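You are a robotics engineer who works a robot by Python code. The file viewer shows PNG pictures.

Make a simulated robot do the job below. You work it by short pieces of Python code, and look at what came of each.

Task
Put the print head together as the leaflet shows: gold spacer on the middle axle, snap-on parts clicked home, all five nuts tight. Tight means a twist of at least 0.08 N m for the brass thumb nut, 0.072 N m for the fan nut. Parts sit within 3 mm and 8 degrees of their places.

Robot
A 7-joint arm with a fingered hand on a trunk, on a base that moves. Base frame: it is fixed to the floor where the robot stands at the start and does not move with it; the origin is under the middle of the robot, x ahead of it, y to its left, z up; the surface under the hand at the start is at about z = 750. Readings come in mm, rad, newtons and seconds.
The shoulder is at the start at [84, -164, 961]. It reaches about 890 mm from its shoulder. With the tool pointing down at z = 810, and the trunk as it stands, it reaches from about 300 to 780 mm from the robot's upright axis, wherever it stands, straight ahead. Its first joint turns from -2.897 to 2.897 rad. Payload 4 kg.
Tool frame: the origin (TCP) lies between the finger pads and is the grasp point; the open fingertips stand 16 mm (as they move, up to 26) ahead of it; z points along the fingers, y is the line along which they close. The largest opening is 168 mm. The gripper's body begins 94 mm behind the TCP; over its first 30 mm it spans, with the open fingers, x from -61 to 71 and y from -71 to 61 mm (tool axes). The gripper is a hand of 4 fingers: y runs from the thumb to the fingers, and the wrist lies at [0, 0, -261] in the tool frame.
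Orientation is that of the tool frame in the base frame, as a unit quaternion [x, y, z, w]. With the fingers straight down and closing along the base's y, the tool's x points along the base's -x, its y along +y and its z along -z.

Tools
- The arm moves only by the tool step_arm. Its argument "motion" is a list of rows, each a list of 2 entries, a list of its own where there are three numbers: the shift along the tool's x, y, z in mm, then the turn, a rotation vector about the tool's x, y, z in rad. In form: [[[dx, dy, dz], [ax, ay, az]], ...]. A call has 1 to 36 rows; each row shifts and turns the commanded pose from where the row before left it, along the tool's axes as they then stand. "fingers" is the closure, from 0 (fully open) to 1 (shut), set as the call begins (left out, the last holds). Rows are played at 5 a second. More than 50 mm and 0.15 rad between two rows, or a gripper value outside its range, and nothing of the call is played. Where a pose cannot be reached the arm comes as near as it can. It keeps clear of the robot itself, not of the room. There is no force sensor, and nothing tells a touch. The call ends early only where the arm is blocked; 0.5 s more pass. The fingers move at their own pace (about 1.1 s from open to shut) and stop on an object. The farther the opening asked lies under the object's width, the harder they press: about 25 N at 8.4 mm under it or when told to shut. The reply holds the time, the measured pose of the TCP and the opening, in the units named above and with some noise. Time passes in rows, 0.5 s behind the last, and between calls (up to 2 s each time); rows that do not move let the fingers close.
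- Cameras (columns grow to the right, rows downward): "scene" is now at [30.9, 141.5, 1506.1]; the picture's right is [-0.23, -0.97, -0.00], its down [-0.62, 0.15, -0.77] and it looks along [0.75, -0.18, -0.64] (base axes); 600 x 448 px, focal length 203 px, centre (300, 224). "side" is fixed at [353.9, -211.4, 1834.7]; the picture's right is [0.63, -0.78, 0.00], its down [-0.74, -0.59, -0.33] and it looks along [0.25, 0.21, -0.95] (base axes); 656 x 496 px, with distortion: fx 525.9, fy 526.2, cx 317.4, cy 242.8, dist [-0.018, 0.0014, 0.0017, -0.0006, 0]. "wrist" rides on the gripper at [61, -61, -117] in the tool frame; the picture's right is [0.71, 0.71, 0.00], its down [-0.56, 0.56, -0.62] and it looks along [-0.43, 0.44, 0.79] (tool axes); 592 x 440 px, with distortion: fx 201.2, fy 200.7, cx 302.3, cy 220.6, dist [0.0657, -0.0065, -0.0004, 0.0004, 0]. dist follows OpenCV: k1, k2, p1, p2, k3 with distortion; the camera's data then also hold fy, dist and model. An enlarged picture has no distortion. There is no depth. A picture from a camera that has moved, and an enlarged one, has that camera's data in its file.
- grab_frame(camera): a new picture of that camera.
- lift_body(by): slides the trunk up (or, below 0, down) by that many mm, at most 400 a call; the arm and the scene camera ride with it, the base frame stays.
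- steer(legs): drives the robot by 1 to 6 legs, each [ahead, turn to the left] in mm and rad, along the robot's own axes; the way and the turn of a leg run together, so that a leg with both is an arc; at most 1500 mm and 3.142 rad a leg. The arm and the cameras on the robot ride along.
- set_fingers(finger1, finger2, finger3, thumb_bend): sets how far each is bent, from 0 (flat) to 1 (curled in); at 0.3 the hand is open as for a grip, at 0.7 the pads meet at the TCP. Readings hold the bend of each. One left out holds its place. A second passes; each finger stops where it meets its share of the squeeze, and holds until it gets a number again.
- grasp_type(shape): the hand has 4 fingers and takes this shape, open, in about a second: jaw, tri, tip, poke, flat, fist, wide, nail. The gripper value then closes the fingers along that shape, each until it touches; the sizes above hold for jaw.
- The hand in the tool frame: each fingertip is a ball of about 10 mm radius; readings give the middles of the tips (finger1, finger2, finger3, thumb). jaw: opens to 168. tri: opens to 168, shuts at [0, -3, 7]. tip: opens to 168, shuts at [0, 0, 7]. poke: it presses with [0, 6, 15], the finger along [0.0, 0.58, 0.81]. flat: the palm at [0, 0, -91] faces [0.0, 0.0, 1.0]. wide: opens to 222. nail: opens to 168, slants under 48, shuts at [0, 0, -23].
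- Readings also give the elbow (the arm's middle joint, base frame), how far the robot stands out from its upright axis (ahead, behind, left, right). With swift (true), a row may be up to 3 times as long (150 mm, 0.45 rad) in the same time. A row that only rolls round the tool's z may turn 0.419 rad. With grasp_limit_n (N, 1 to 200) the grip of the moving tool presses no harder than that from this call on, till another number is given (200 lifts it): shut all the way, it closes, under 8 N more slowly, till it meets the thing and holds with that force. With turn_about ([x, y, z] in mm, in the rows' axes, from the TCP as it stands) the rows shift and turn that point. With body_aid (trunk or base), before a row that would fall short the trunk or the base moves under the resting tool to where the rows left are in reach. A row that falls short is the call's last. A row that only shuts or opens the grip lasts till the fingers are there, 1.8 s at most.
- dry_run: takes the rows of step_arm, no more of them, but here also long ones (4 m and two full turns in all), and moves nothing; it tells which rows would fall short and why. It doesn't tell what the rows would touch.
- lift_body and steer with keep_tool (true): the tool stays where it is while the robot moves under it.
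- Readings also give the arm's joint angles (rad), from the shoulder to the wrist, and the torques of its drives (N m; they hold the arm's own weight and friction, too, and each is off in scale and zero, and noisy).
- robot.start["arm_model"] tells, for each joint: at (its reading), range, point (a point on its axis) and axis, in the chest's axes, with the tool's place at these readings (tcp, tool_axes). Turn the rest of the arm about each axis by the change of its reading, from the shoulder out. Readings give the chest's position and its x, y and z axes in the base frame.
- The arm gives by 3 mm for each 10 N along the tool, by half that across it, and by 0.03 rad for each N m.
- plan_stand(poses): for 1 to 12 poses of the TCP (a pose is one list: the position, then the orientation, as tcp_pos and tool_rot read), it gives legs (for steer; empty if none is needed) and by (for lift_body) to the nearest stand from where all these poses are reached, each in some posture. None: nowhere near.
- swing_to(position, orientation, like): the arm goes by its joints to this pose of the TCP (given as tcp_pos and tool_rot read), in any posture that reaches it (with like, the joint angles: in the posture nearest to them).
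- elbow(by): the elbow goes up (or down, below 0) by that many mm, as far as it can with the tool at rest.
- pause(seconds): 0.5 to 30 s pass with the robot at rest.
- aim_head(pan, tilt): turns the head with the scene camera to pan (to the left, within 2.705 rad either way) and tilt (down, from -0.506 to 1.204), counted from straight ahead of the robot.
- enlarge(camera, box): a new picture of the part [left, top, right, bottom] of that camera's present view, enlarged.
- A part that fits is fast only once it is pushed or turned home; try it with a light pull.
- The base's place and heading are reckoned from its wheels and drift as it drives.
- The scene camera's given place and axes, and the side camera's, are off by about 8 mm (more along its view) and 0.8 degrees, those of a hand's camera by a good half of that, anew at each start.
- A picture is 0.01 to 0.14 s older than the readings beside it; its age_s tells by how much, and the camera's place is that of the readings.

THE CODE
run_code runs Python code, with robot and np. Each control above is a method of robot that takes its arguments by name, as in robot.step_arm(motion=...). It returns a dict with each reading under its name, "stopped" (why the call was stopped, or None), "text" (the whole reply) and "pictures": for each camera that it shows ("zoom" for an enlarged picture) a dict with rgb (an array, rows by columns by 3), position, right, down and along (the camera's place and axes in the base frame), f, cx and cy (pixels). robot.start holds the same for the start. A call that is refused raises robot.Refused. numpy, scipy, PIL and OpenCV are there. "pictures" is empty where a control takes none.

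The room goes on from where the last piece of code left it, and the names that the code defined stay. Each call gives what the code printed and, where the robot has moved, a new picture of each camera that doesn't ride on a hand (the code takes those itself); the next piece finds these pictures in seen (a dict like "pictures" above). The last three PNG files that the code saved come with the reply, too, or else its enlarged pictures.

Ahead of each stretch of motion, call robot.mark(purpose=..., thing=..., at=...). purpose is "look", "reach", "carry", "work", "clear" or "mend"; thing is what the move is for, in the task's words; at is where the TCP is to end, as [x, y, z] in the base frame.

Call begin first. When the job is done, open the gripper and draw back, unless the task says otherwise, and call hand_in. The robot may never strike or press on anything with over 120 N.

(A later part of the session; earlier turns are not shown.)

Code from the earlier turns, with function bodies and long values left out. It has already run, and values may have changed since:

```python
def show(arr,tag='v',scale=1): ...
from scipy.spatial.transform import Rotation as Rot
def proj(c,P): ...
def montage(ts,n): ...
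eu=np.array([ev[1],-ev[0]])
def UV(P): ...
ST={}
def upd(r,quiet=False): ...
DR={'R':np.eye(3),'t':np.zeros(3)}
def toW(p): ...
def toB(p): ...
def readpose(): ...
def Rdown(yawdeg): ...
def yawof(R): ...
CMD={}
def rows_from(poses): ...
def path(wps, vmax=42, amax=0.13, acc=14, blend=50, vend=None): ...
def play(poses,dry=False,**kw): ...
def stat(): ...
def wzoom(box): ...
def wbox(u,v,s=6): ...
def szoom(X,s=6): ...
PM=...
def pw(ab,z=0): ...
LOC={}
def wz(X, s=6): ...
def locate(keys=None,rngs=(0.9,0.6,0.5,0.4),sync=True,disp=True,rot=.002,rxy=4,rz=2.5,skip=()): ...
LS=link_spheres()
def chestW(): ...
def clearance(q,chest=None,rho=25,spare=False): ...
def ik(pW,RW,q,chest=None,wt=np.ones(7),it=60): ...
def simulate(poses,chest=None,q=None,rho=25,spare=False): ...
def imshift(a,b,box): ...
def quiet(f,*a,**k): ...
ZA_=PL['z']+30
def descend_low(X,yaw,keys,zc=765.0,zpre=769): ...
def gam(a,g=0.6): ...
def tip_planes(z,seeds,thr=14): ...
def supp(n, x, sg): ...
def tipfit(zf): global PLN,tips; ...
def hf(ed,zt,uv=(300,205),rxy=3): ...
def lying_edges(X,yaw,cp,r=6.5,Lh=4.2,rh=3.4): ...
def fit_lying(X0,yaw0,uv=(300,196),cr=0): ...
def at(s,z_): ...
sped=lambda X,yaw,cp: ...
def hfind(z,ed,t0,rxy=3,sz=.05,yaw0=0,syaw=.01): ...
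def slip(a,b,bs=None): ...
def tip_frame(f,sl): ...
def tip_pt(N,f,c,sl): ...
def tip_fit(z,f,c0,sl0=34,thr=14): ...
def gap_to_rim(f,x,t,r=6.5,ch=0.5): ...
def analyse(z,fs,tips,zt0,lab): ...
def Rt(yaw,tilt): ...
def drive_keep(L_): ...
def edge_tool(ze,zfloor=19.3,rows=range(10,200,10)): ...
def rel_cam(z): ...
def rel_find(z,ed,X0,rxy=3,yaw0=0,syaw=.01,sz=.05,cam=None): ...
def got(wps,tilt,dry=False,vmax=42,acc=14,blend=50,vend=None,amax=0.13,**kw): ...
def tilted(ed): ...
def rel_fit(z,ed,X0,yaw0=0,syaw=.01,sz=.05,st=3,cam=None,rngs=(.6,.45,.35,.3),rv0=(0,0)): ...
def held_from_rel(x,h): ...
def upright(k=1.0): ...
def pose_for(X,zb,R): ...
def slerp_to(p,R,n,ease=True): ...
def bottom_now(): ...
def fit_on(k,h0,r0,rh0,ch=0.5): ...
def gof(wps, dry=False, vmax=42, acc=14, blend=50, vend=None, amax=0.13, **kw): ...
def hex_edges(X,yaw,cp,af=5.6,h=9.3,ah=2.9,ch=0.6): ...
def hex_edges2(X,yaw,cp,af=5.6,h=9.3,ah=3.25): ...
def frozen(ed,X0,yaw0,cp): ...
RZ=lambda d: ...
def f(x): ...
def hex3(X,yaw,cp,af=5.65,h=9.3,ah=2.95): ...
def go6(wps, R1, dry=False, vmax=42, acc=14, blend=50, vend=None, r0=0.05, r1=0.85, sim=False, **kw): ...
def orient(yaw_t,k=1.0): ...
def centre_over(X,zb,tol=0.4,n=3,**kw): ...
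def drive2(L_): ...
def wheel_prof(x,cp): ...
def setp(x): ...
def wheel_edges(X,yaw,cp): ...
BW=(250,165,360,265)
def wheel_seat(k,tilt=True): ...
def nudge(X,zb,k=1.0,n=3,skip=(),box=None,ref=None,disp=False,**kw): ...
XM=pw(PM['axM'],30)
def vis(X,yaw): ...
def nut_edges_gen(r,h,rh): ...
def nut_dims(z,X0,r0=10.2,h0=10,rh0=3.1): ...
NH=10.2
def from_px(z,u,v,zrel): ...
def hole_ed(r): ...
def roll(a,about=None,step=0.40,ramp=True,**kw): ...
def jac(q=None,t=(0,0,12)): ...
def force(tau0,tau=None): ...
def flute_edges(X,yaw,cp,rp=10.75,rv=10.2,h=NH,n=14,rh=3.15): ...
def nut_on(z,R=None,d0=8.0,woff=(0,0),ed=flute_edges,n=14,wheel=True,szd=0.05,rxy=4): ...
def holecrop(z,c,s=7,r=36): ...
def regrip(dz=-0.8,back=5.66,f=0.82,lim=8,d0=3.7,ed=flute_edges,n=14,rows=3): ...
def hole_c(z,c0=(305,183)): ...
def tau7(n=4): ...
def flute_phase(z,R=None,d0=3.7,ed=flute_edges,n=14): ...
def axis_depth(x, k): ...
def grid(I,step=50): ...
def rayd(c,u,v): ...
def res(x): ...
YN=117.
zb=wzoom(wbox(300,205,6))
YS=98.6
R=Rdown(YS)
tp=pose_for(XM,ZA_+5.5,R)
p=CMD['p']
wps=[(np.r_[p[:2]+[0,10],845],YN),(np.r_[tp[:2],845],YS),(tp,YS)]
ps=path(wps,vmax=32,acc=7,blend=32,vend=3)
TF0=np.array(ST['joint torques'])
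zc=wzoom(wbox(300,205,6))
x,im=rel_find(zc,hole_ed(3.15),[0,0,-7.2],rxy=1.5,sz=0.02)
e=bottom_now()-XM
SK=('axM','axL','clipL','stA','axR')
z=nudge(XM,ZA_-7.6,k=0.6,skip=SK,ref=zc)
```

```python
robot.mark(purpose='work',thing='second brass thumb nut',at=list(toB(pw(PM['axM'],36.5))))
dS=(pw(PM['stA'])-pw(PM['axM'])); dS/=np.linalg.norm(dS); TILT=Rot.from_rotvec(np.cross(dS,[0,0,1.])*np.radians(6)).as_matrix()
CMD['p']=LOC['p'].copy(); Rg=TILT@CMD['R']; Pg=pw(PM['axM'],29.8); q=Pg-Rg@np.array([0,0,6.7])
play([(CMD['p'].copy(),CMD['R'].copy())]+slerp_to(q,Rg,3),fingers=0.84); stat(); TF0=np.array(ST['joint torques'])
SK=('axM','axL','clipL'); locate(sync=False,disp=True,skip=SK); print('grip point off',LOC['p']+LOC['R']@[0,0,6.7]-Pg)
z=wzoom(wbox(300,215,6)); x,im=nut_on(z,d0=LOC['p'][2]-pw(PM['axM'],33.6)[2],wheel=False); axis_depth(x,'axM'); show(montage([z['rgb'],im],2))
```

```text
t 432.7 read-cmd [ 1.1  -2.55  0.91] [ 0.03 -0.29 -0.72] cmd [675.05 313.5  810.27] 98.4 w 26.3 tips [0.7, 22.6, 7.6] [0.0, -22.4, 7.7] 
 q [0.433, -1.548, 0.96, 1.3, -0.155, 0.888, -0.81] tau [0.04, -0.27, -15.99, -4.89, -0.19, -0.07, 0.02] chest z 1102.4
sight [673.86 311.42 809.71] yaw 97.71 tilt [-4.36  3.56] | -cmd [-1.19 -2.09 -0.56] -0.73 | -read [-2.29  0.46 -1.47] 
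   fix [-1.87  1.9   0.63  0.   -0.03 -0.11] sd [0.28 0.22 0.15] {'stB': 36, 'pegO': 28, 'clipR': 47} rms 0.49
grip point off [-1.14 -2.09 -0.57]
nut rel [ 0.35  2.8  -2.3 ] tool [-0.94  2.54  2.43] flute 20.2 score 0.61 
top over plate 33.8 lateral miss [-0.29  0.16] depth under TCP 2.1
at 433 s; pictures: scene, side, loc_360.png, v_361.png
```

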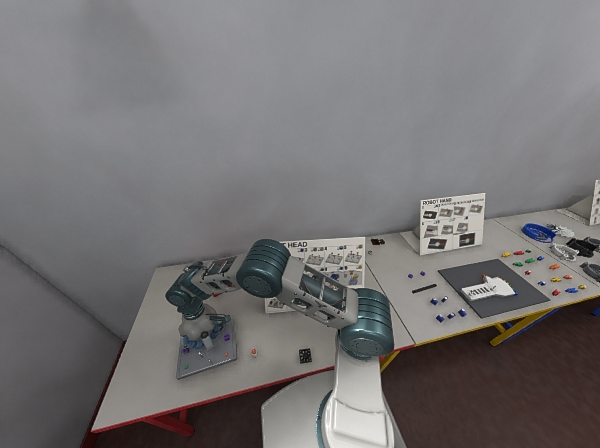

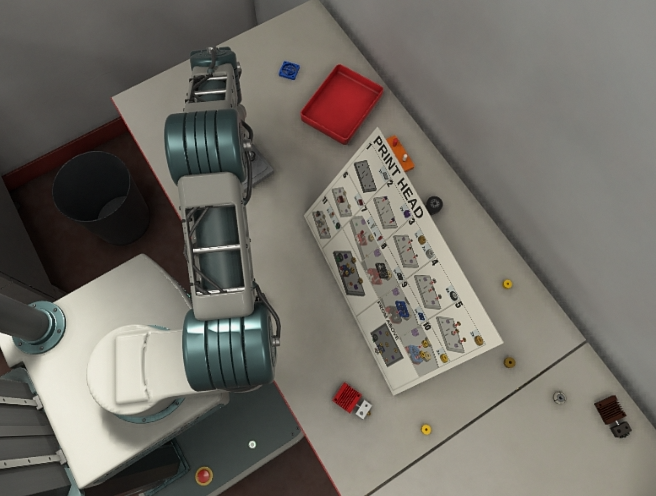

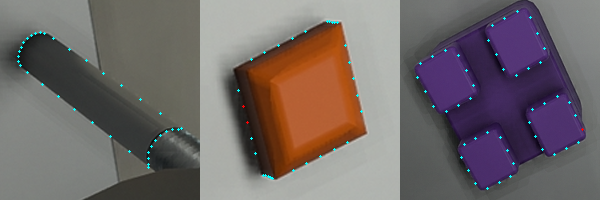

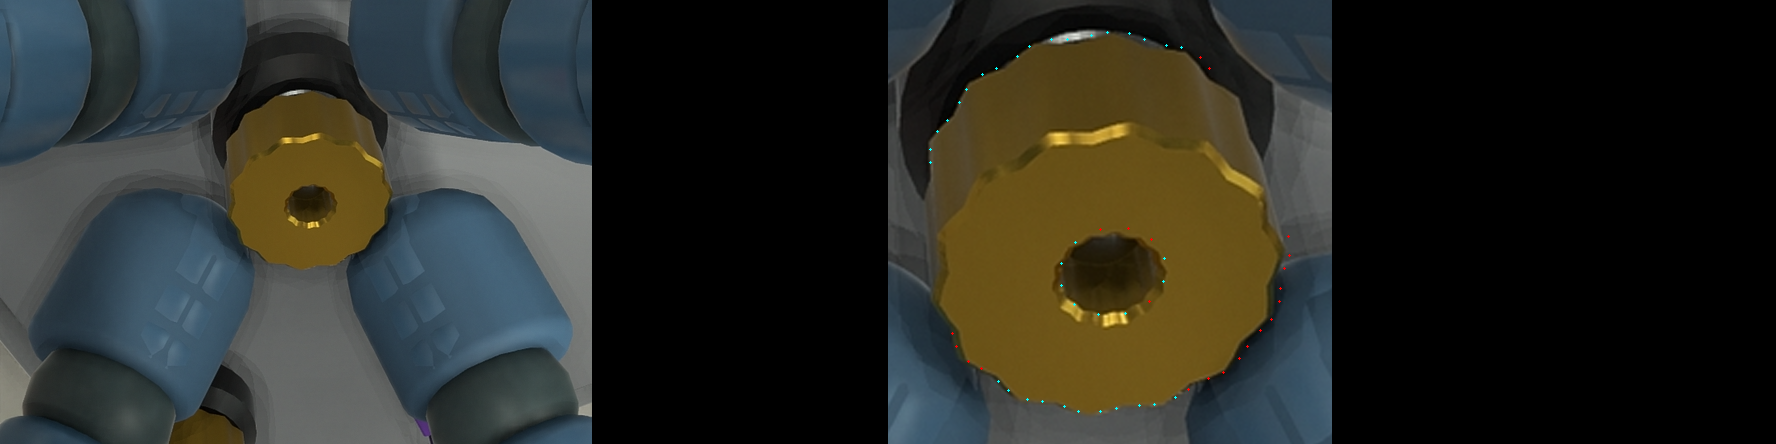

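```python
CMD['p']=LOC['p'].copy(); q=CMD['p']+[1.0,2.0,0.2]
play(slerp_to(q,CMD['R'],2)+[(q,CMD['R'])]*2,fingers=1.0,grasp_limit_n=6); print('gripped',force(TF0).round(2),ST['grip_width'],ST['fingertips'])
ims=[]
for a in (0.45,0.12,0.11,0.11):
    roll(a,step=0.25,ramp=False); F=force(TF0); print(round(yawof(CMD['R']),1),F.round(2),ST['joint torques'][6],ST['grip_width'])
    if np.hypot(*F[:2])>4.5 or ST['joint torques'][6]>0.1: print('touch?'); break
w=robot.grab_frame(camera='wrist')['pictures']['wrist']; z=wzoom(wbox(300,215,6))
quiet(locate,sync=False,disp=False,skip=('axM','axL','stA')); print('grip point off',LOC['p']+LOC['R']@[0,0,6.7]-Pg,LOC['rms'])
a=szoom(pw(PM['stA'],35),6); zs=wz(pw(PM['stA'],30),5)
show(montage([w['rgb'],z['rgb'],a['rgb'],zs['rgb']],2))
```

```text
gripped [-0.37 -1.1  -0.28 -0.02] 15.4 [[16.7, -0.1, 6.0], [0.0, 18.3, 6.0], [-16.2, 0.2, 7.4], [0.4, -16.2, 5.9]]
72.7 [-2.25  0.19 -0.04  0.05] 0.07 15.3
65.9 [-3.29 -0.17  0.54  0.04] 0.06 15.7
59.6 [-3.07  0.01  0.64  0.03] 0.05 16.0
53.3 [-3.44 -0.47  1.42  0.07] 0.09 16.1
grip point off [ 0.53  0.17 -0.97] 0.546674368620335
at 437 s; pictures: scene, side, loc_362.png, v_363.png
```

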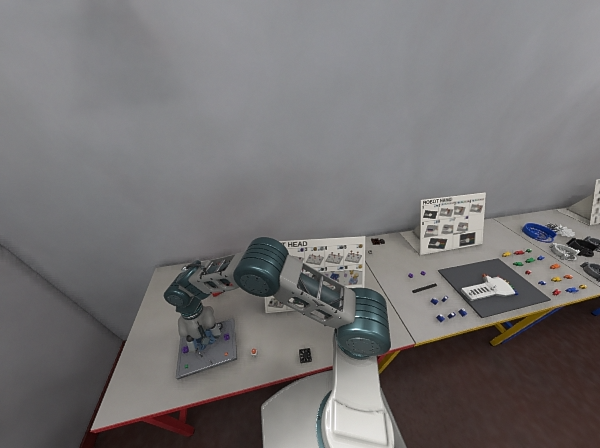

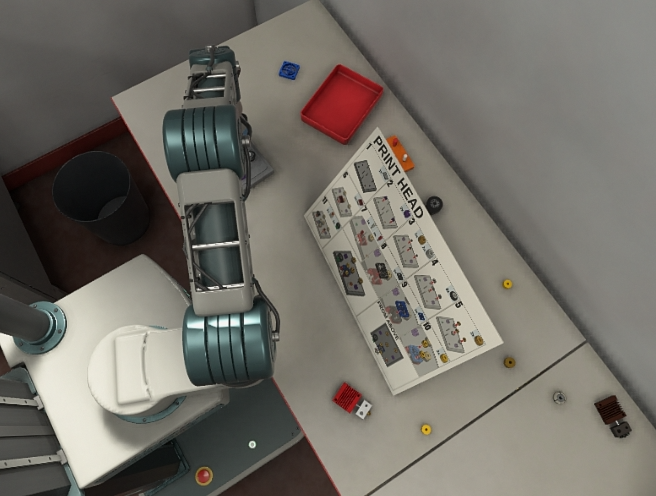

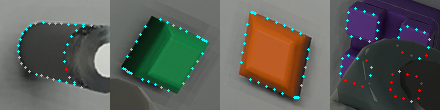

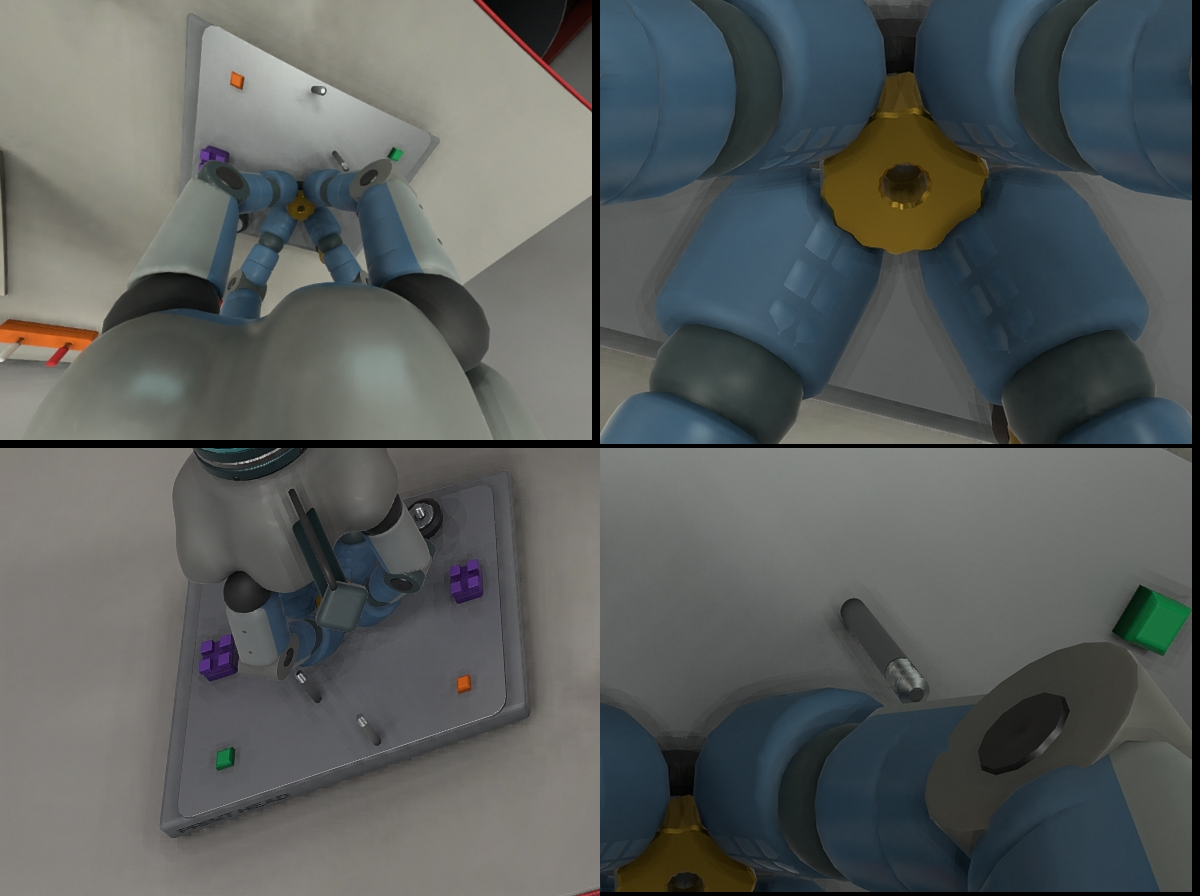

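```python
def RT(a): return Rot.from_rotvec([0,0,a]).as_matrix()
def roll_poses(p,R,a,step=0.415,ramp=True):
    n=int(np.ceil(abs(a)/step-1e-9)); w=np.ones(n)
    if ramp and n>=3: w=np.r_[.5,np.ones(n-1),.5]
    return [(p.copy(),R@RT(s)) for s in np.cumsum(a*w/w.sum())]
def play_r(ps,**kw):
    rows=np.round(np.array(rows_from(ps),float),7)+0.0
    r=upd(robot.step_arm(motion=rows.tolist(),**kw))
    if r['stopped']: print(r['text']); CMD['p'],CMD['R']=readpose(); raise RuntimeError('stopped')
    CMD['p'],CMD['R']=ps[-1][0].copy(),ps[-1][1].copy(); return r
def dome(z,c=None,d0=3.0):
    x,im=quiet(rel_find,z,hole_ed(3.2),[0,0,-d0],rxy=3,sz=0.02); return holecrop(z,proj(rel_cam(z),x[:3]),s=6)
def windback(back,lift=0.,dz=0.,f=0.84):
    p,R=CMD['p'].copy(),CMD['R'].copy(); up=-R[:,2]*lift; ps=[(p,R)]+([(p+up*.35,R),(p+up,R)] if lift else [(p,R)])
    ps+=roll_poses(p+up,R,-back); R1=ps[-1][1]; q=p+[0,0,dz]
    if lift: ps+=[(q+up*.4,R1),(q,R1)]
    elif dz: ps+=[(q,R1)]
    play_r(ps,fingers=f)
def stroke(a,shift=(0,0,0),lim=6,wait=3,**kw):
    p,R=CMD['p']+np.array(shift,float),CMD['R'].copy(); ps=([(0.5*(p+CMD['p']),R)]+[(p,R)]*(wait-1) if wait else ([(p,R)] if np.any(shift) else []))+roll_poses(p,R,a,**kw)
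    play_r(ps,fingers=1.0,grasp_limit_n=lim); print('yaw',round(yawof(CMD['R']),1),'F',force(TF0).round(2),'J7',ST['joint torques'][6],'q7',ST['joint angles'][6],'tips',[np.round(np.hypot(t[0],t[1]),1) for t in ST['fingertips']])
    return wzoom(wbox(300,215,6))
z1=stroke(np.radians(53.3+96),shift=(-0.8,0,-0.4),wait=0,step=0.35); d1=dome(z1)
windback(np.radians(296),lift=9,dz=0.6); stat(); TF0=np.array(ST['joint torques'])
zo=wzoom(wbox(300,215,6)); x,im=nut_on(zo,d0=3.2,wheel=False)
show(montage([z1['rgb'],d1,zo['rgb']],3))
```

```text
yaw -96.1 F [0.81 1.88 1.53 0.02] J7 0.04 q7 2.574 tips [np.float64(15.0), np.float64(18.3), np.float64(18.5), np.float64(16.2)]
t 444.2 read-cmd [ 2.69  1.04 -1.22] [-0.11 -0.36 -0.31] cmd [674.06 313.42 810.11] -159.8 w 27.4 tips [-0.5, 22.6, 5.7] [-0.5, -23.4, 7.5] 
 q [0.436, -1.555, 0.958, 1.276, -0.162, 0.913, -2.573] tau [-0.92, 0.36, -15.7, -5.45, -0.08, -0.12, 0.07] chest z 1097.2
nut rel [ 0.47  0.49 -3.2 ] tool [-0.02 -0.8   3.17] flute 5.0 score 0.14
at 444 s; pictures: scene, side, v_364.png
```

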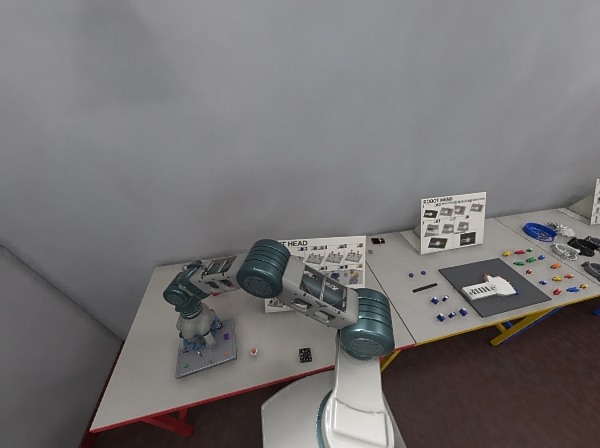

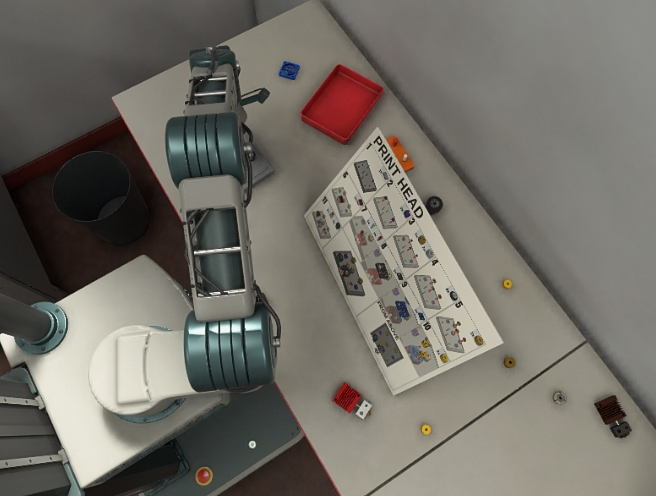

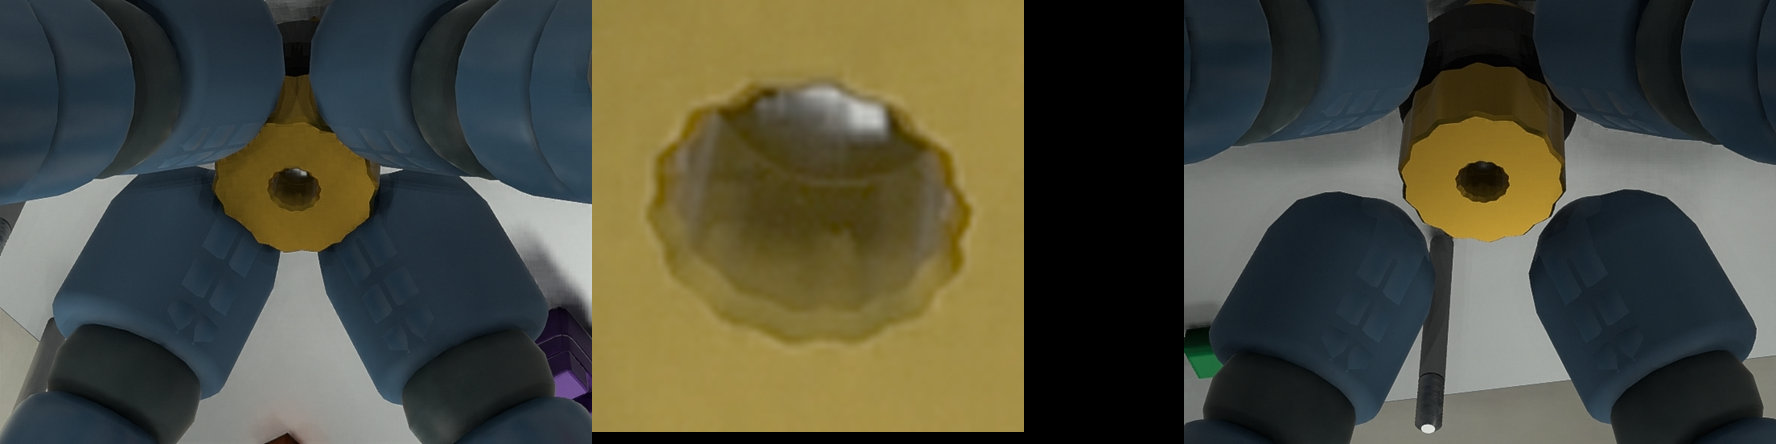

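```python
def cen(x,k=0.6,d=3.5):  # shift that puts the grip point on the nut's axis
    return np.r_[(x[:2]-(CMD['R']@np.array([0,0,6.7]))[:2])*k,0]
z2=stroke(np.radians(296),shift=cen(x)+[0,0,0.3],wait=3,step=0.4); d2=dome(z2)
ok=min(np.hypot(t[0],t[1]) for t in ST['fingertips'])>14.3
if ok:
    windback(np.radians(296),lift=9,dz=-0.3); TF0=np.array(ST['joint torques']); print('z read',readpose()[0][2])
    zo=wzoom(wbox(300,215,6)); x,im=nut_on(zo,d0=3.7,wheel=False)
    z3=stroke(np.radians(296),shift=cen(x),wait=3,step=0.4); d3=dome(z3,d0=3.7)
stat(); show(montage([d1,d2,d3,z3['rgb']],4))
```

```text
yaw -96.1 F [ 0.06  0.01 -3.43 -0.02] J7 0.05 q7 2.567 tips [np.float64(16.9), np.float64(17.1), np.float64(18.0), np.float64(18.3)]
z read 810.3807841795875
nut rel [-1.    1.25 -3.7 ] tool [-1.19  0.29  3.84] flute 9.9 score 0.31 
yaw -96.1 F [ 0.22 -0.16 -2.53  0.03] J7 0.04 q7 2.569 tips [np.float64(16.8), np.float64(17.9), np.float64(17.6), np.float64(17.5)]
t 460.2 read-cmd [ 3.33 -0.81  0.68] [-0.2  -0.29 -0.62] cmd [674.42 313.96 810.11] -96.1 w 17.4 tips [0.7, 17.9, 5.7] [0.3, -17.5, 6.3] 
 q [0.258, -1.374, 0.848, 1.475, -0.141, 0.829, 2.569] tau [-0.35, 0.05, -16.97, -5.87, -0.28, -0.03, 0.04] chest z 1094.7
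at 460 s; pictures: scene, side
```

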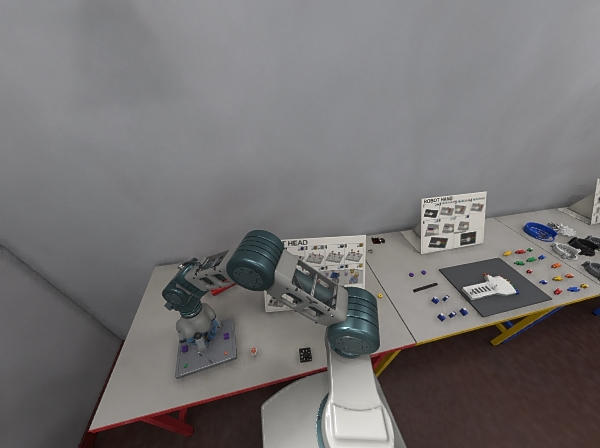

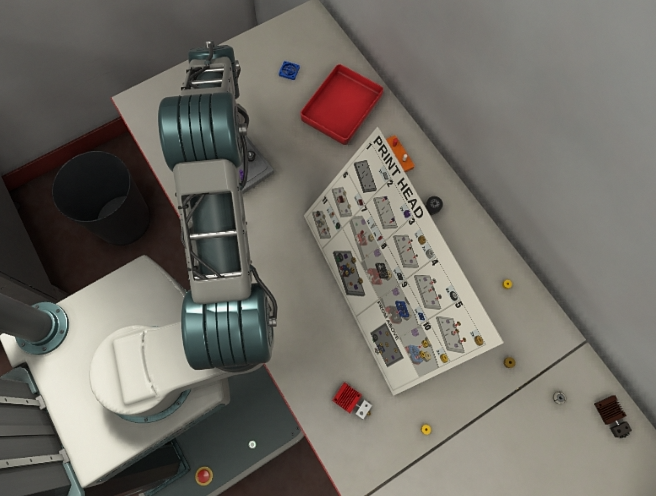

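```python
show(montage([d1,d2,d3],3)); show(z3['rgb'])
```

```text
at 460 s; pictures: v_366.png, v_367.png
```

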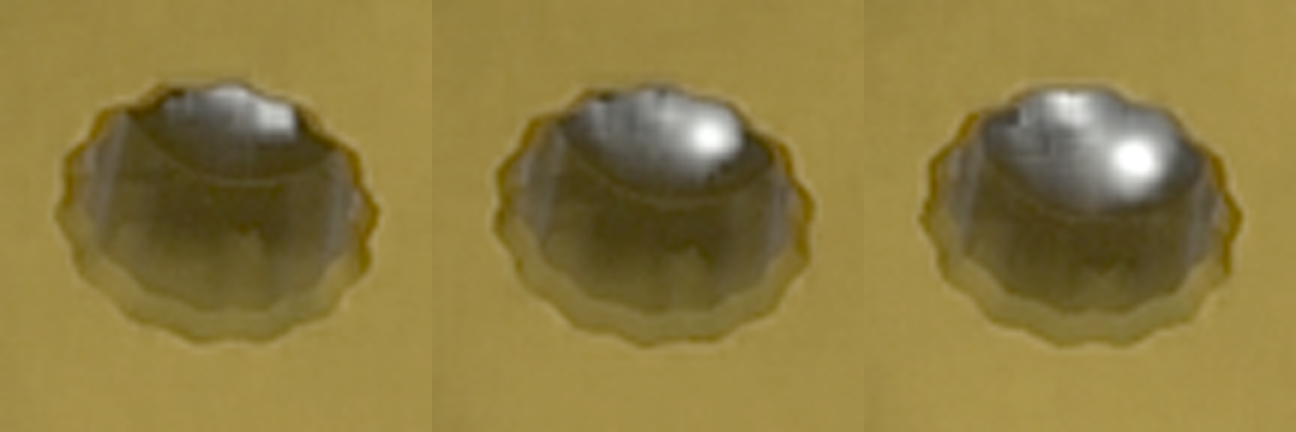

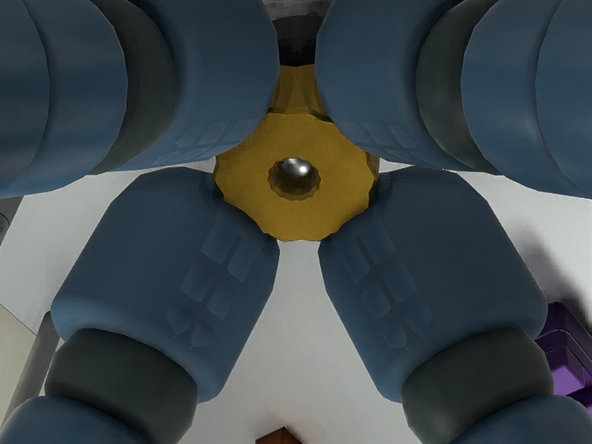

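```python
windback(np.radians(312),lift=9,dz=-0.9); TF0=np.array(ST['joint torques']); print('z read',readpose()[0][2])
zo=wzoom(wbox(300,215,6)); x,im=nut_on(zo,d0=3.8,wheel=False)
z4=stroke(np.radians(326),shift=cen(x),wait=3,step=0.41); d4=dome(z4,d0=3.9)
if min(np.hypot(t[0],t[1]) for t in ST['fingertips'])>14.3:
    windback(np.radians(326),lift=9,dz=-0.5); TF0=np.array(ST['joint torques']); print('z read',readpose()[0][2])
    zo=wzoom(wbox(300,215,6)); x,im=nut_on(zo,d0=3.8,wheel=False)
    z5=stroke(np.radians(207),shift=cen(x),wait=3,step=0.41,lim=7); d5=dome(z5,d0=3.9)
stat(); show(montage([d3,d4,d5],3)); show(z5['rgb'])
```

```text
z read 808.9812993250376
nut rel [-0.76  0.98 -3.79] tool [-0.86 -0.08  3.89] flute 4.3 score 0.39 
yaw -110.0 F [ 1.83 -2.08  0.02 -0.01] J7 0.06 q7 2.819 tips [np.float64(16.9), np.float64(17.3), np.float64(17.6), np.float64(17.0)]
z read 808.3813945259725
nut rel [ 0.71  0.96 -3.81] tool [ 0.02 -1.26  3.79] flute 15.3 score 0.27 
yaw 9.2 F [-1.65 -1.6   1.27  0.03] J7 0.05 q7 0.75 tips [np.float64(17.1), np.float64(16.4), np.float64(16.9), np.float64(18.1)]
t 479.3 read-cmd [ 4.39 -0.37  0.08] [-0.22 -0.56 -0.93] cmd [675.06 314.63 808.71] 9.2 w 17.8 tips [0.1, 16.4, 6.0] [-0.2, -18.1, 6.3] 
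 q [0.361, -1.48, 0.923, 1.36, -0.147, 0.864, 0.75] tau [-0.64, 0.04, -16.5, -5.62, -0.12, -0.73, 0.05] chest z 1098.5
at 479 s; pictures: scene, side, v_368.png, v_369.png
```

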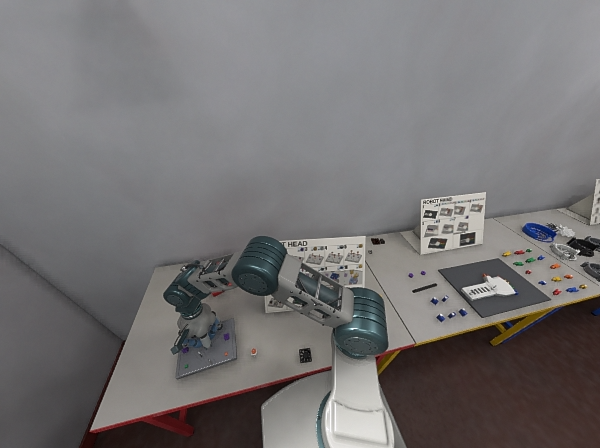

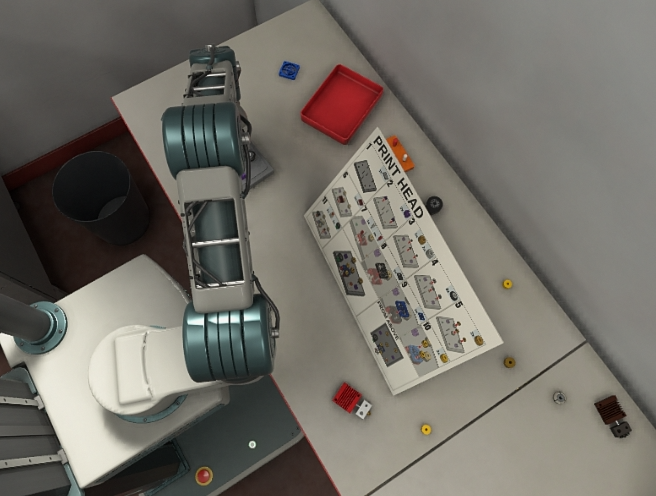

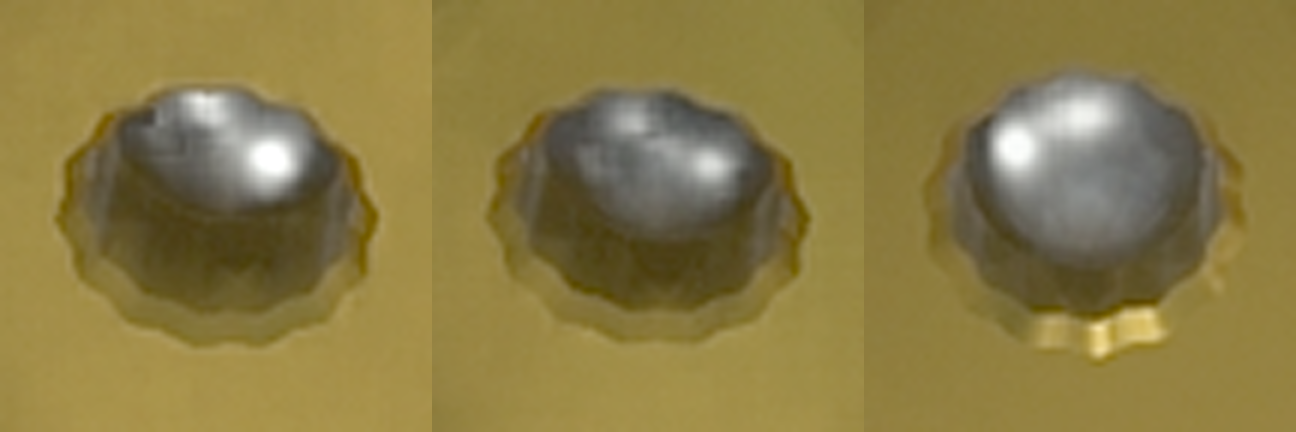

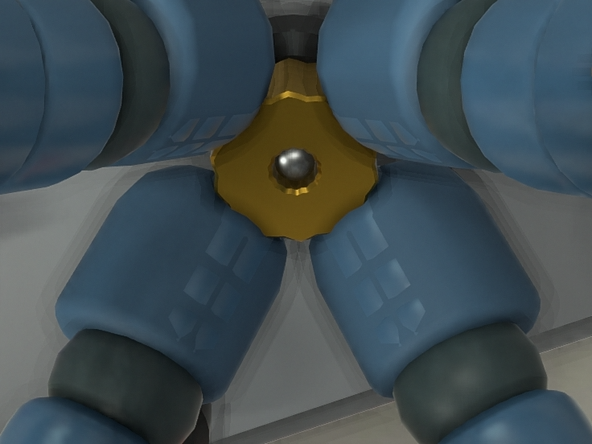

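```python
def tighten(avail,step=0.5,goal=0.14,lim=11):
    used=0; first=True
    while used+step<=avail+1e-6:
        p,R=CMD['p'].copy(),CMD['R'].copy(); play_r(roll_poses(p,R,step,step=0.26,ramp=False),fingers=1.0,grasp_limit_n=lim); used+=step
        t=ST['joint torques'][6]-0.03
        if t>0.04: t=tau7(3)[0]-0.03
        tips=min(np.hypot(t_[0],t_[1]) for t_ in ST['fingertips']); print(round(used,2),'twist',round(t,3),'F',force(TF0).round(2),'tips',round(tips,1))
        if t>goal or tips<13.5: return t
        if t>0.04 and first: step=0.07; first=False; avail=min(avail,used+0.43)
    return t
t=tighten(ST["joints allow a turn about the tool's z of"][0]-0.05)
z6=wzoom(wbox(300,215,6)); d6=dome(z6,d0=3.9); stat(); show(montage([z6['rgb'],d6],2))
```

```text
0.5 twist 0.0 F [-0.7  -1.11 -0.83  0.01] tips 16.4
1.0 twist 0.01 F [-1.84 -2.38 -2.93  0.02] tips 16.1
1.5 twist -0.03 F [-1.74 -2.73 -1.23 -0.02] tips 16.1
2.0 twist 0.087 F [-1.71 -2.33 -2.97  0.08] tips 16.1
2.07 twist 0.09 F [-2.07 -3.02 -0.75  0.11] tips 16.1
2.14 twist 0.103 F [-4.32 -3.31 -0.06  0.1 ] tips 16.1
2.21 twist 0.127 F [-2.46 -3.13 -0.84  0.14] tips 16.1
t 490.0 read-cmd [ 1.19 -0.28 -1.92] [ 0.03 -0.39 -0.62] cmd [675.06 314.63 808.71] -117.6 w 18.0 tips [0.1, 16.4, 6.0] [-0.8, -16.5, 5.8] 
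 q [0.255, -1.368, 0.855, 1.484, -0.141, 0.806, 2.943] tau [-0.94, -0.02, -17.48, -7.21, -0.2, -1.11, 0.16] chest z 1097.6
at 490 s; pictures: scene, side, v_370.png
```

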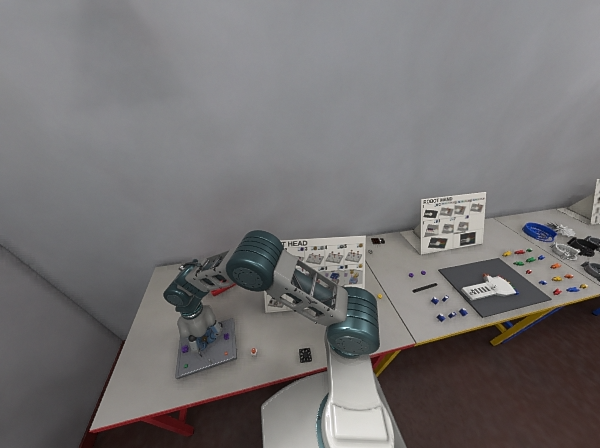

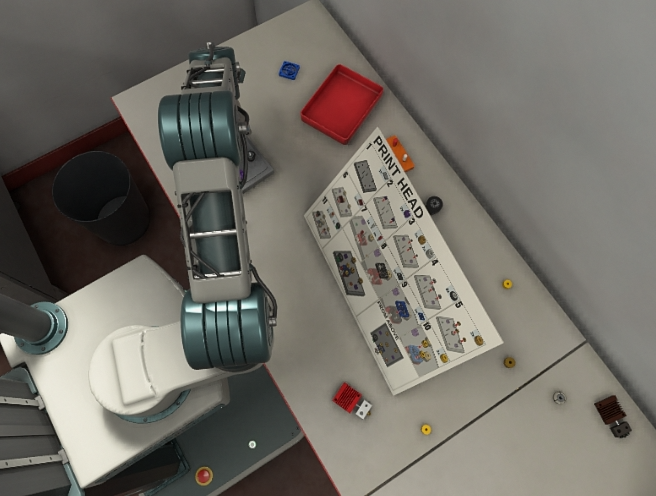

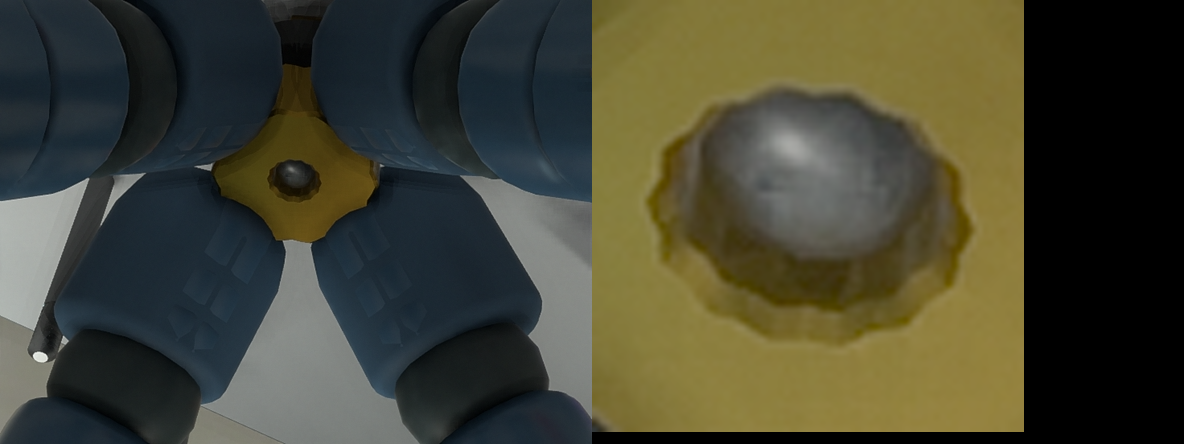

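```python
p,R=CMD['p'].copy(),CMD['R'].copy(); q=p+[-0.5,-0.8,0.3]
play_r([(p,R),(q,R)]+roll_poses(q,R,-0.85,step=0.3,ramp=False),fingers=0.875); TF0=np.array(ST['joint torques']); print(TF0,ST['fingertips'])
p,R=CMD['p'].copy(),CMD['R'].copy(); play_r([(p,R)]*2,fingers=1.0,grasp_limit_n=14); za=wzoom(wbox(300,215,6)); print(force(TF0).round(2))
for a in (0.12,0.07,0.07,0.07,0.07,0.07):
    roll(a,ramp=False); t=tau7(3)[0]-0.03; print(round(yawof(CMD['R']),1),'twist',round(t,3),force(TF0).round(2),ST['grip_width'])
    if t>0.15: break
z6=wzoom(wbox(300,215,6)); show(montage([za['rgb'],z6['rgb']],2))
```

```text
[ -0.26   0.37 -15.65  -4.87  -0.21   0.     0.05] [[18.1, 0.1, 6.2], [0.3, 17.6, 5.7], [-19.5, -0.1, 6.2], [0.0, -19.9, 6.4]]
[-0.55  0.17 -1.73 -0.07]
-75.9 twist 0.12 [-0.9  -1.   -4.05  0.11] 21.0
-79.9 twist 0.13 [-1.95 -2.2  -4.28  0.11] 20.4
-83.9 twist 0.2 [ 0.42 -2.55 -2.49  0.17] 20.3
at 498 s; pictures: scene, side, v_371.png
```

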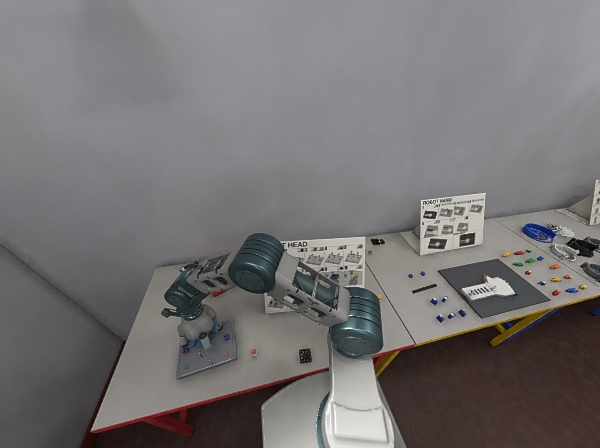

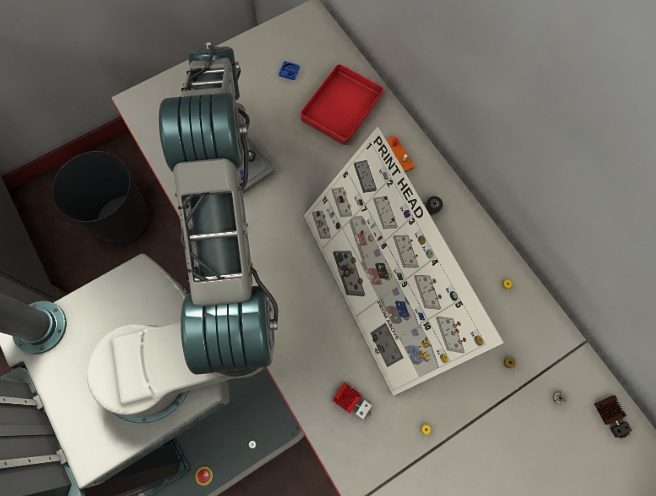

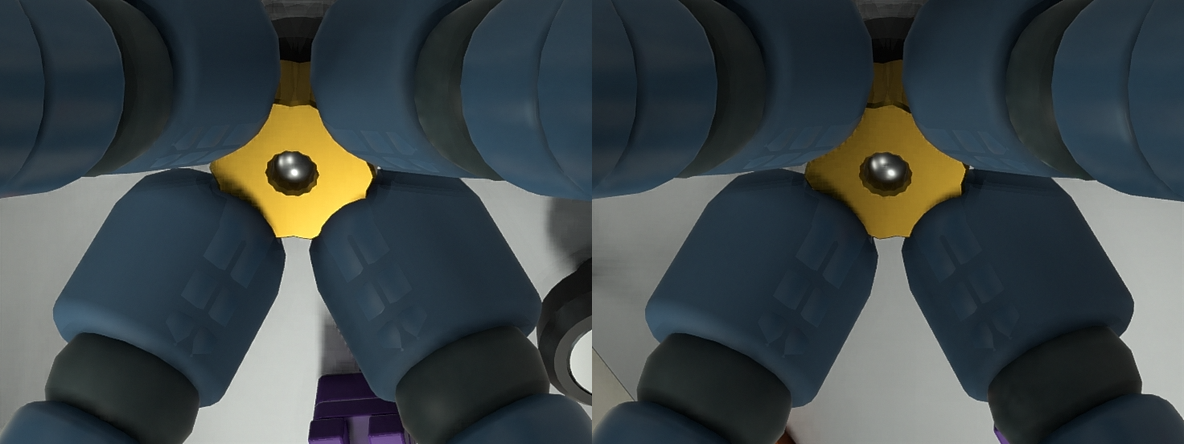

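```python
print(ST['robot x, y, heading'],ST['stands out'],ST['chest position'],ST['trunk travel left (down, up)'],UV(toW(np.r_[ST['robot x, y, heading'][:2],0])),DR)
print(LS)
B3=np.array([688.4,-433.4,759.8]); print(UV(B3))
cp,cR=chestW()
for du in (0,40,80,131):
    ch=(cp+np.r_[eu*du,0],cR)
    for yw in (-19,26,71,116):
        q,e=ik(np.r_[B3[:2],767],Rdown(yw),np.array([0.9,-0.6,1.0,1.1,0,0.9,0.5]),ch); print(du,yw,q.round(2),round(e,1),clearance(q,ch,27))
```

```text
[187.9, 91.6, -0.336] [460.0, 257.0, 482.0, 267.0] [188.2, 88.3, 1103.6] [-587.0, 3.0] [148.47 145.63] {'R': array([[ 1., -0., -0.],
       [ 0.,  1., -0.],
       [ 0.,  0.,  1.]]), 't': array([ 0.61, -3.75, -1.25])}
[(3, array([ 173.66, -259.28,  303.2 ]), 27), (3, array([ 189.53, -241.27,  303.2 ]), 27), (3, array([ 173.66, -259.28,  258.2 ]), 27), (3, array([ 189.53, -241.27,  258.2 ]), 27), (3, array([ 155.7 , -243.44,  303.2 ]), 27), (3, array([ 171.57, -225.44,  303.2 ]), 27), (3, array([ 155.7 , -243.44,  258.2 ]), 27), (3, array([ 171.57, -225.44,  258.2 ]), 27), (3, array([ 137.74, -227.61,  303.2 ]), 27), (3, array([ 153.61, -209.6 ,  303.2 ]), 27), (3, array([ 137.74, -227.61,  258.2 ]), 27), (3, array([ 153.61, -209.6 ,  258.2 ]), 27), (3, array([ 119.78, -211.77,  303.2 ]), 27), (3, array([ 135.65, -193.77,  303.2 ]), 27), (3, array([ 119.78, -211.77,  258.2 ]), 27), (3, array([ 135.65, -193.77,  258.2 ]), 27), (3, array([ 101.81, -195.94,  303.2 ]), 27), (3, array([ 117.68, -177.94,  303.2 ]), 27), (3, array([ 101.81, -195.94,  258.2 ]), 27), (3, array([ 117.68, -177.94,  258.2 ]), 27), (3, array([  83.85, -180.1 ,  303.2 ]), 27), (3, array([  99.72, -162.1 ,  303.2 ]), 27), (3, array([  83.85, -180.1 ,  258.2 ]), 27), (3, array([  99.72, -162.1 ,  258.2 ]), 27), (3, array([  65.89, -164.27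,  303.2 ]), 27), (3, array([  81.76, -146.27,  303.2 ]), 27), (3, array([  65.89, -164.27,  258.2 ]), 27), (3, array([  81.76, -146.27,  258.2 ]), 27), (3, array([  47.93, -148.44,  303.2 ]), 27), (3, array([  63.8 , -130.43,  303.2 ]), 27), (3, array([  47.93, -148.44,  258.2 ]), 27), (3, array([  63.8 , -130.43,  258.2 ]), 27), (3, array([  29.96, -132.6 ,  303.2 ]), 27), (3, array([  45.84, -114.6 ,  303.2 ]), 27), (3, array([  29.96, -132.6 ,  258.2 ]), 27), (3, array([  45.84, -114.6 ,  258.2 ]), 27), (3, array([ 221.6, -263.5,  315.2]), 13), (3, array([ 221.6, -263.5,  278.2]), 13), (3, array([ 221.6, -263.5,  241.2]), 13), (3, array([ 216.83, -248.81,  315.2 ]), 13), (3, array([ 216.83, -248.81,  278.2 ]), 13), (3, array([ 216.83, -248.81,  241.2 ]), 13), (3, array([ 204.33, -239.72,  315.2 ]), 13), (3, array([ 204.33, -239.72,  278.2 ]), 13), (3, array([ 204.33, -239.72,  241.2 ]), 13), (3, array([ 188.87, -239.72,  315.2 ]), 13), (3, array([ 188.87, -239.72,  278.2 ]), 13), (3, array([ 188.87, -239.72,  241.2 ]), 13), (3, array([ 176.37, -248.81,  315.2 ]), 13), (3, array([ 176.37, -248.81,  278.2 ]), 13), (3, array([ 176.37, -248.81,  241.2 ]), 13), (3, array([ 171.6, -263.5,  315.2]), 13), (3, array([ 171.6, -263.5,  278.2]), 13), (3, array([ 171.6, -263.5,  241.2]), 13), (3, array([ 176.37, -278.19,  315.2 ]), 13), (3, array([ 176.37, -278.19,  278.2 ]), 13), (3, array([ 176.37, -278.19,  241.2 ]), 13), (3, array([ 188.87, -287.28,  315.2 ]), 13), (3, array([ 188.87, -287.28,  278.2 ]), 13), (3, array([ 188.87, -287.28,  241.2 ]), 13), (3, array([ 204.33, -287.28,  315.2 ]), 13), (3, array([ 204.33, -287.28,  278.2 ]), 13), (3, array([ 204.33, -287.28,  241.2 ]), 13), (3, array([ 216.83, -278.19,  315.2 ]), 13), (3, array([ 216.83, -278.19,  278.2 ]), 13), (3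, array([ 216.83, -278.19,  241.2 ]), 13), (4, array([ 262.03, -325.3 ,  293.06]), 33), (4, array([ 266.22, -300.65,  293.08]), 33), (4, array([ 270.4, -276. ,  293.1]), 33), (4, array([ 273.75, -256.28,  293.12]), 33), (5, array([ 262.03, -325.3 ,  253.06]), 30), (5, array([ 267.05, -295.72,  253.08]), 30), (5, array([ 272.07, -266.14,  253.11]), 30), (2, array([  21.37, -142.35,  257.6 ]), 52), (2, array([  37.9, -123.6,  257.6]), 52), (2, array([  54.43, -104.85,  257.6 ]), 52)]
[ 793.23 -180.31]
0 -19 [ 0.92 -0.54  1.23  0.92  0.    0.99 -0.38] 0.0 [ -2. 134.  15.  96.]
0 26 [ 0.97 -0.6   1.26  0.87  0.    1.01 -1.16] 0.0 [ -3. 135.   2. 114.]
0 71 [ 1.02 -0.66  1.29  0.81  0.    1.04 -1.93] 0.0 [ -5. 135.  31.  96.]
0 116 [-0.07  0.75  1.35  0.69  0.    1.1   3.  ] 73.0 [ -5. 129.   5. 105.]
40 -19 [ 1.05 -0.67  1.11  1.16  0.    0.87 -0.38] 0.0 [  6. 135.  15.  96.]
40 26 [ 1.1  -0.74  1.14  1.11  0.    0.89 -1.15] 0.0 [  4. 135.   2. 114.]
40 71 [ 1.16 -0.81  1.17  1.05  0.    0.92 -1.92] 0.0 [  1. 135.  31.  96.]
40 116 [-0.11  0.84  1.18  1.02  0.    0.94  3.  ] 56.3 [  4. 128.   3. 107.]
80 -19 [ 1.15 -0.78  1.02  1.35  0.    0.77 -0.38] 0.0 [ 12. 134.  15.  96.]
80 26 [ 1.21 -0.85  1.05  1.3   0.    0.8  -1.15] 0.0 [ 10. 135.   2. 114.]
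80 71 [ 1.27 -0.92  1.07  1.24  0.    0.82 -1.92] 0.0 [  9. 135.  31.  96.]
80 116 [-0.07  0.85  1.05  1.3   0.    0.8   3.  ] 42.3 [ 11. 128.   2. 109.]
131 -19 [ 1.27 -0.88  0.92  1.56  0.    0.66 -0.39] 0.0 [ 18. 134.  15.  96.]
131 26 [ 1.33 -0.95  0.94  1.51  0.    0.68 -1.17] 0.0 [ 17. 135.   2. 114.]
131 71 [ 1.39 -1.03  0.97  1.46  0.    0.71 -1.94] 0.0 [ 15. 135.  31.  96.]
131 116 [0.05 0.79 0.9  1.61 0.   0.63 3.  ] 26.5 [ 21. 127.   1. 111.]
at 498 s; pictures: none, as the robot has not moved
```

```python
chF=(cp+np.r_[eu*131,0],cR); sv=(CMD['p'].copy(),CMD['R'].copy())
P0=np.r_[CMD['p'][:2],880]; qa,_=ik(P0,Rdown(-70),np.array(ST['joint angles']))
CMD['p']=P0+np.r_[eu*131,0]; CMD['R']=Rdown(-70); print(CMD['p'],clearance(qa,chF))
def wps3(): return [(np.array([790,215,1062.]),-50),(np.array([715,-455,1062.]),71),(np.array([700,-455,880.]),71),(np.r_[B3[:2]+[1,-2],792],71)]
ps=path(wps3(),vmax=46,acc=14,blend=70,vend=5,amax=0.145); print(len(ps)); q=qa
for p_,R_ in ps+[(np.r_[B3[:2],766],Rdown(71))]:
    q,e=ik(p_,R_,q,chF); print(p_.round(0),round(yawof(R_)),q.round(2),round(e),clearance(q,chF,27))
CMD['p'],CMD['R']=sv
```

```text
[798.13 270.35 880.  ] [197. 225. 159. 241.]
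28
[798. 266. 893.] -69 [ 0.3  -1.5   0.69  1.46  0.    0.99  2.06] 0 [201. 225. 156. 241.]
[796. 259. 919.] -66 [ 0.31 -1.5   0.63  1.47  0.    1.04  2.  ] 0 [208. 223. 152. 241.]
[795. 247. 957.] -62 [ 0.33 -1.5   0.55  1.46  0.    1.13  1.91] 0 [220. 221. 147. 238.]
[ 793.  234. 1000.] -57 [ 0.33 -1.49  0.46  1.44  0.    1.23  1.81] 0 [240. 219. 143. 232.]
[ 790.  212. 1037.] -51 [ 0.36 -1.49  0.38  1.43  0.    1.33  1.68] 0 [256. 215. 135. 224.]
[ 785.  174. 1058.] -43 [ 0.43 -1.5   0.3   1.47  0.    1.37  1.48] 0 [256. 208. 118. 212.]
[ 781.  131. 1062.] -35 [ 0.52 -1.52  0.24  1.54  0.    1.36  1.27] 0 [244. 200.  85. 199.]
[ 776.   87. 1062.] -27 [ 0.62 -1.53  0.19  1.62  0.    1.34  1.05] 0 [237. 193.  49. 187.]
[ 771.   43. 1062.] -19 [ 0.71 -1.52  0.14  1.67  0.    1.33  0.81] 0 [235. 186.  26. 177.]
[ 766.   -1. 1062.] -11 [ 0.79 -1.5   0.11  1.72  0.    1.32  0.57] 0 [236. 180.  23. 168.]
[ 761.  -45. 1062.] -3 [ 0.87 -1.47  0.09  1.74  0.    1.31  0.32] 0 [235. 174.  23. 159.]
[ 756.  -89. 1062.] 5 [ 0.94 -1.42  0.08  1.75  0.    1.31  0.06] 0 [236. 169.  26. 152.]
[ 751. -133. 1062.] 13 [ 1.01 -1.37  0.09  1.74  0.    1.31 -0.2 ] 0 [236. 165.  24. 147.]
[ 746. -177. 1062.] 21 [ 1.07 -1.31  0.11  1.71  0.    1.32 -0.46] 0 [237. 161.  24. 142.]
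[ 741. -221. 1062.] 29 [ 1.12 -1.24  0.15  1.67  0.    1.33 -0.72] 0 [239. 156.  28. 133.]
[ 736. -265. 1062.] 37 [ 1.16 -1.17  0.2   1.6   0.    1.34 -0.97] 0 [242. 152.  34. 118.]
[ 731. -309. 1062.] 45 [ 1.18 -1.09  0.26  1.52  0.    1.36 -1.21] 0 [245. 141.  43. 103.]
[ 726. -353. 1062.] 53 [ 1.2  -1.01  0.34  1.41  0.    1.39 -1.45] 0 [248. 129.  54.  90.]
[ 721. -397. 1061.] 60 [ 1.2  -0.91  0.42  1.29  0.    1.43 -1.69] 0 [251. 117.  65.  78.]
[ 716. -437. 1045.] 68 [ 1.21 -0.84  0.52  1.2   0.    1.42 -1.89] 0 [239. 108.  73.  70.]
[ 710. -454. 1006.] 71 [ 1.24 -0.84  0.58  1.23  0.    1.33 -1.97] 0 [208. 106.  67.  69.]
[ 707. -455.  962.] 71 [ 1.28 -0.88  0.63  1.31  0.    1.2  -1.97] 0 [172. 110.  65.  72.]
[ 703. -454.  918.] 71 [ 1.31 -0.91  0.69  1.37  0.    1.08 -1.97] 0 [137. 113.  73.  76.]
[ 699. -451.  874.] 71 [ 1.33 -0.94  0.76  1.42  0.    0.96 -1.97] 0 [102. 118.  68.  81.]
[ 695. -445.  837.] 71 [ 1.35 -0.96  0.82  1.46  0.    0.87 -1.96] 0 [ 72. 124.  58.  86.]
[ 692. -440.  812.] 71 [ 1.35 -0.98  0.86  1.48  0.    0.8  -1.95] 0 [ 50. 129.  47.  91.]
[ 690. -436.  797.] 71 [ 1.36 -0.99  0.89  1.49  0.    0.76 -1.95] 0 [ 38. 132.  40.  94.]
[ 689. -435.  792.] 71 [ 1.36 -0.99  0.9   1.5   0.    0.75 -1.95] 0 [ 34. 133.  39.  95.]
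[ 688. -433.  766.] 71 [ 1.36 -0.99  0.96  1.49  0.    0.69 -1.95] 0 [ 15. 135.  31.  96.]
at 498 s; pictures: none, as the robot has not moved
```

```python
robot.mark(purpose='clear',thing='second brass thumb nut',at=list(toB(P0)))
p,R=CMD['p'].copy(),CMD['R'].copy()
play([(p,R),(p+[0,0,1.5],R),(p+[0,0,6],R)],fingers=0.79)
zfin=wzoom(wbox(300,205,6))
go6([P0],Rdown(-70),vmax=30,acc=10,r0=0.15,r1=1.0)
w=robot.grab_frame(camera='wrist')['pictures']['wrist']; zp=wzoom(wbox(300,150,3))
robot.mark(purpose='reach',thing='third brass thumb nut',at=list(toB(np.r_[B3[:2],767.])))
drive2(131)
show(montage([zfin['rgb'],zp['rgb']],2))
```

```text
t 501.9 read-cmd [ 2.78 -2.35  0.68] [ 0.   -0.37 -0.59] cmd [674.56 313.83 880.  ] -70.0 w 35.3 tips [0.4, 27.0, 6.5] [0.0, -26.6, 7.9] 
 q [0.284, -1.482, 0.712, 1.475, 0.007, 0.949, 2.089] tau [-0.12, 0.38, -14.28, -5.61, -0.01, 0.03, 0.02] chest z 1103.6
base [315.7, 43.8, -0.339] [284.89 143.14]
t 503.3 read-cmd [ 2.78 -2.35  0.68] [ 0.11 -0.35 -0.59] cmd [801.31 270.5  880.88] -69.9 w 35.3 tips [0.4, 27.0, 6.5] [0.0, -26.6, 7.9] 
 q [0.283, -1.478, 0.712, 1.473, 0.003, 0.951, 2.089] tau [0.55, 0.08, -14.56, -5.06, 0.15, -0.13, -0.01] chest z 1103.2
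at 503 s; pictures: scene, side, v_372.png
```

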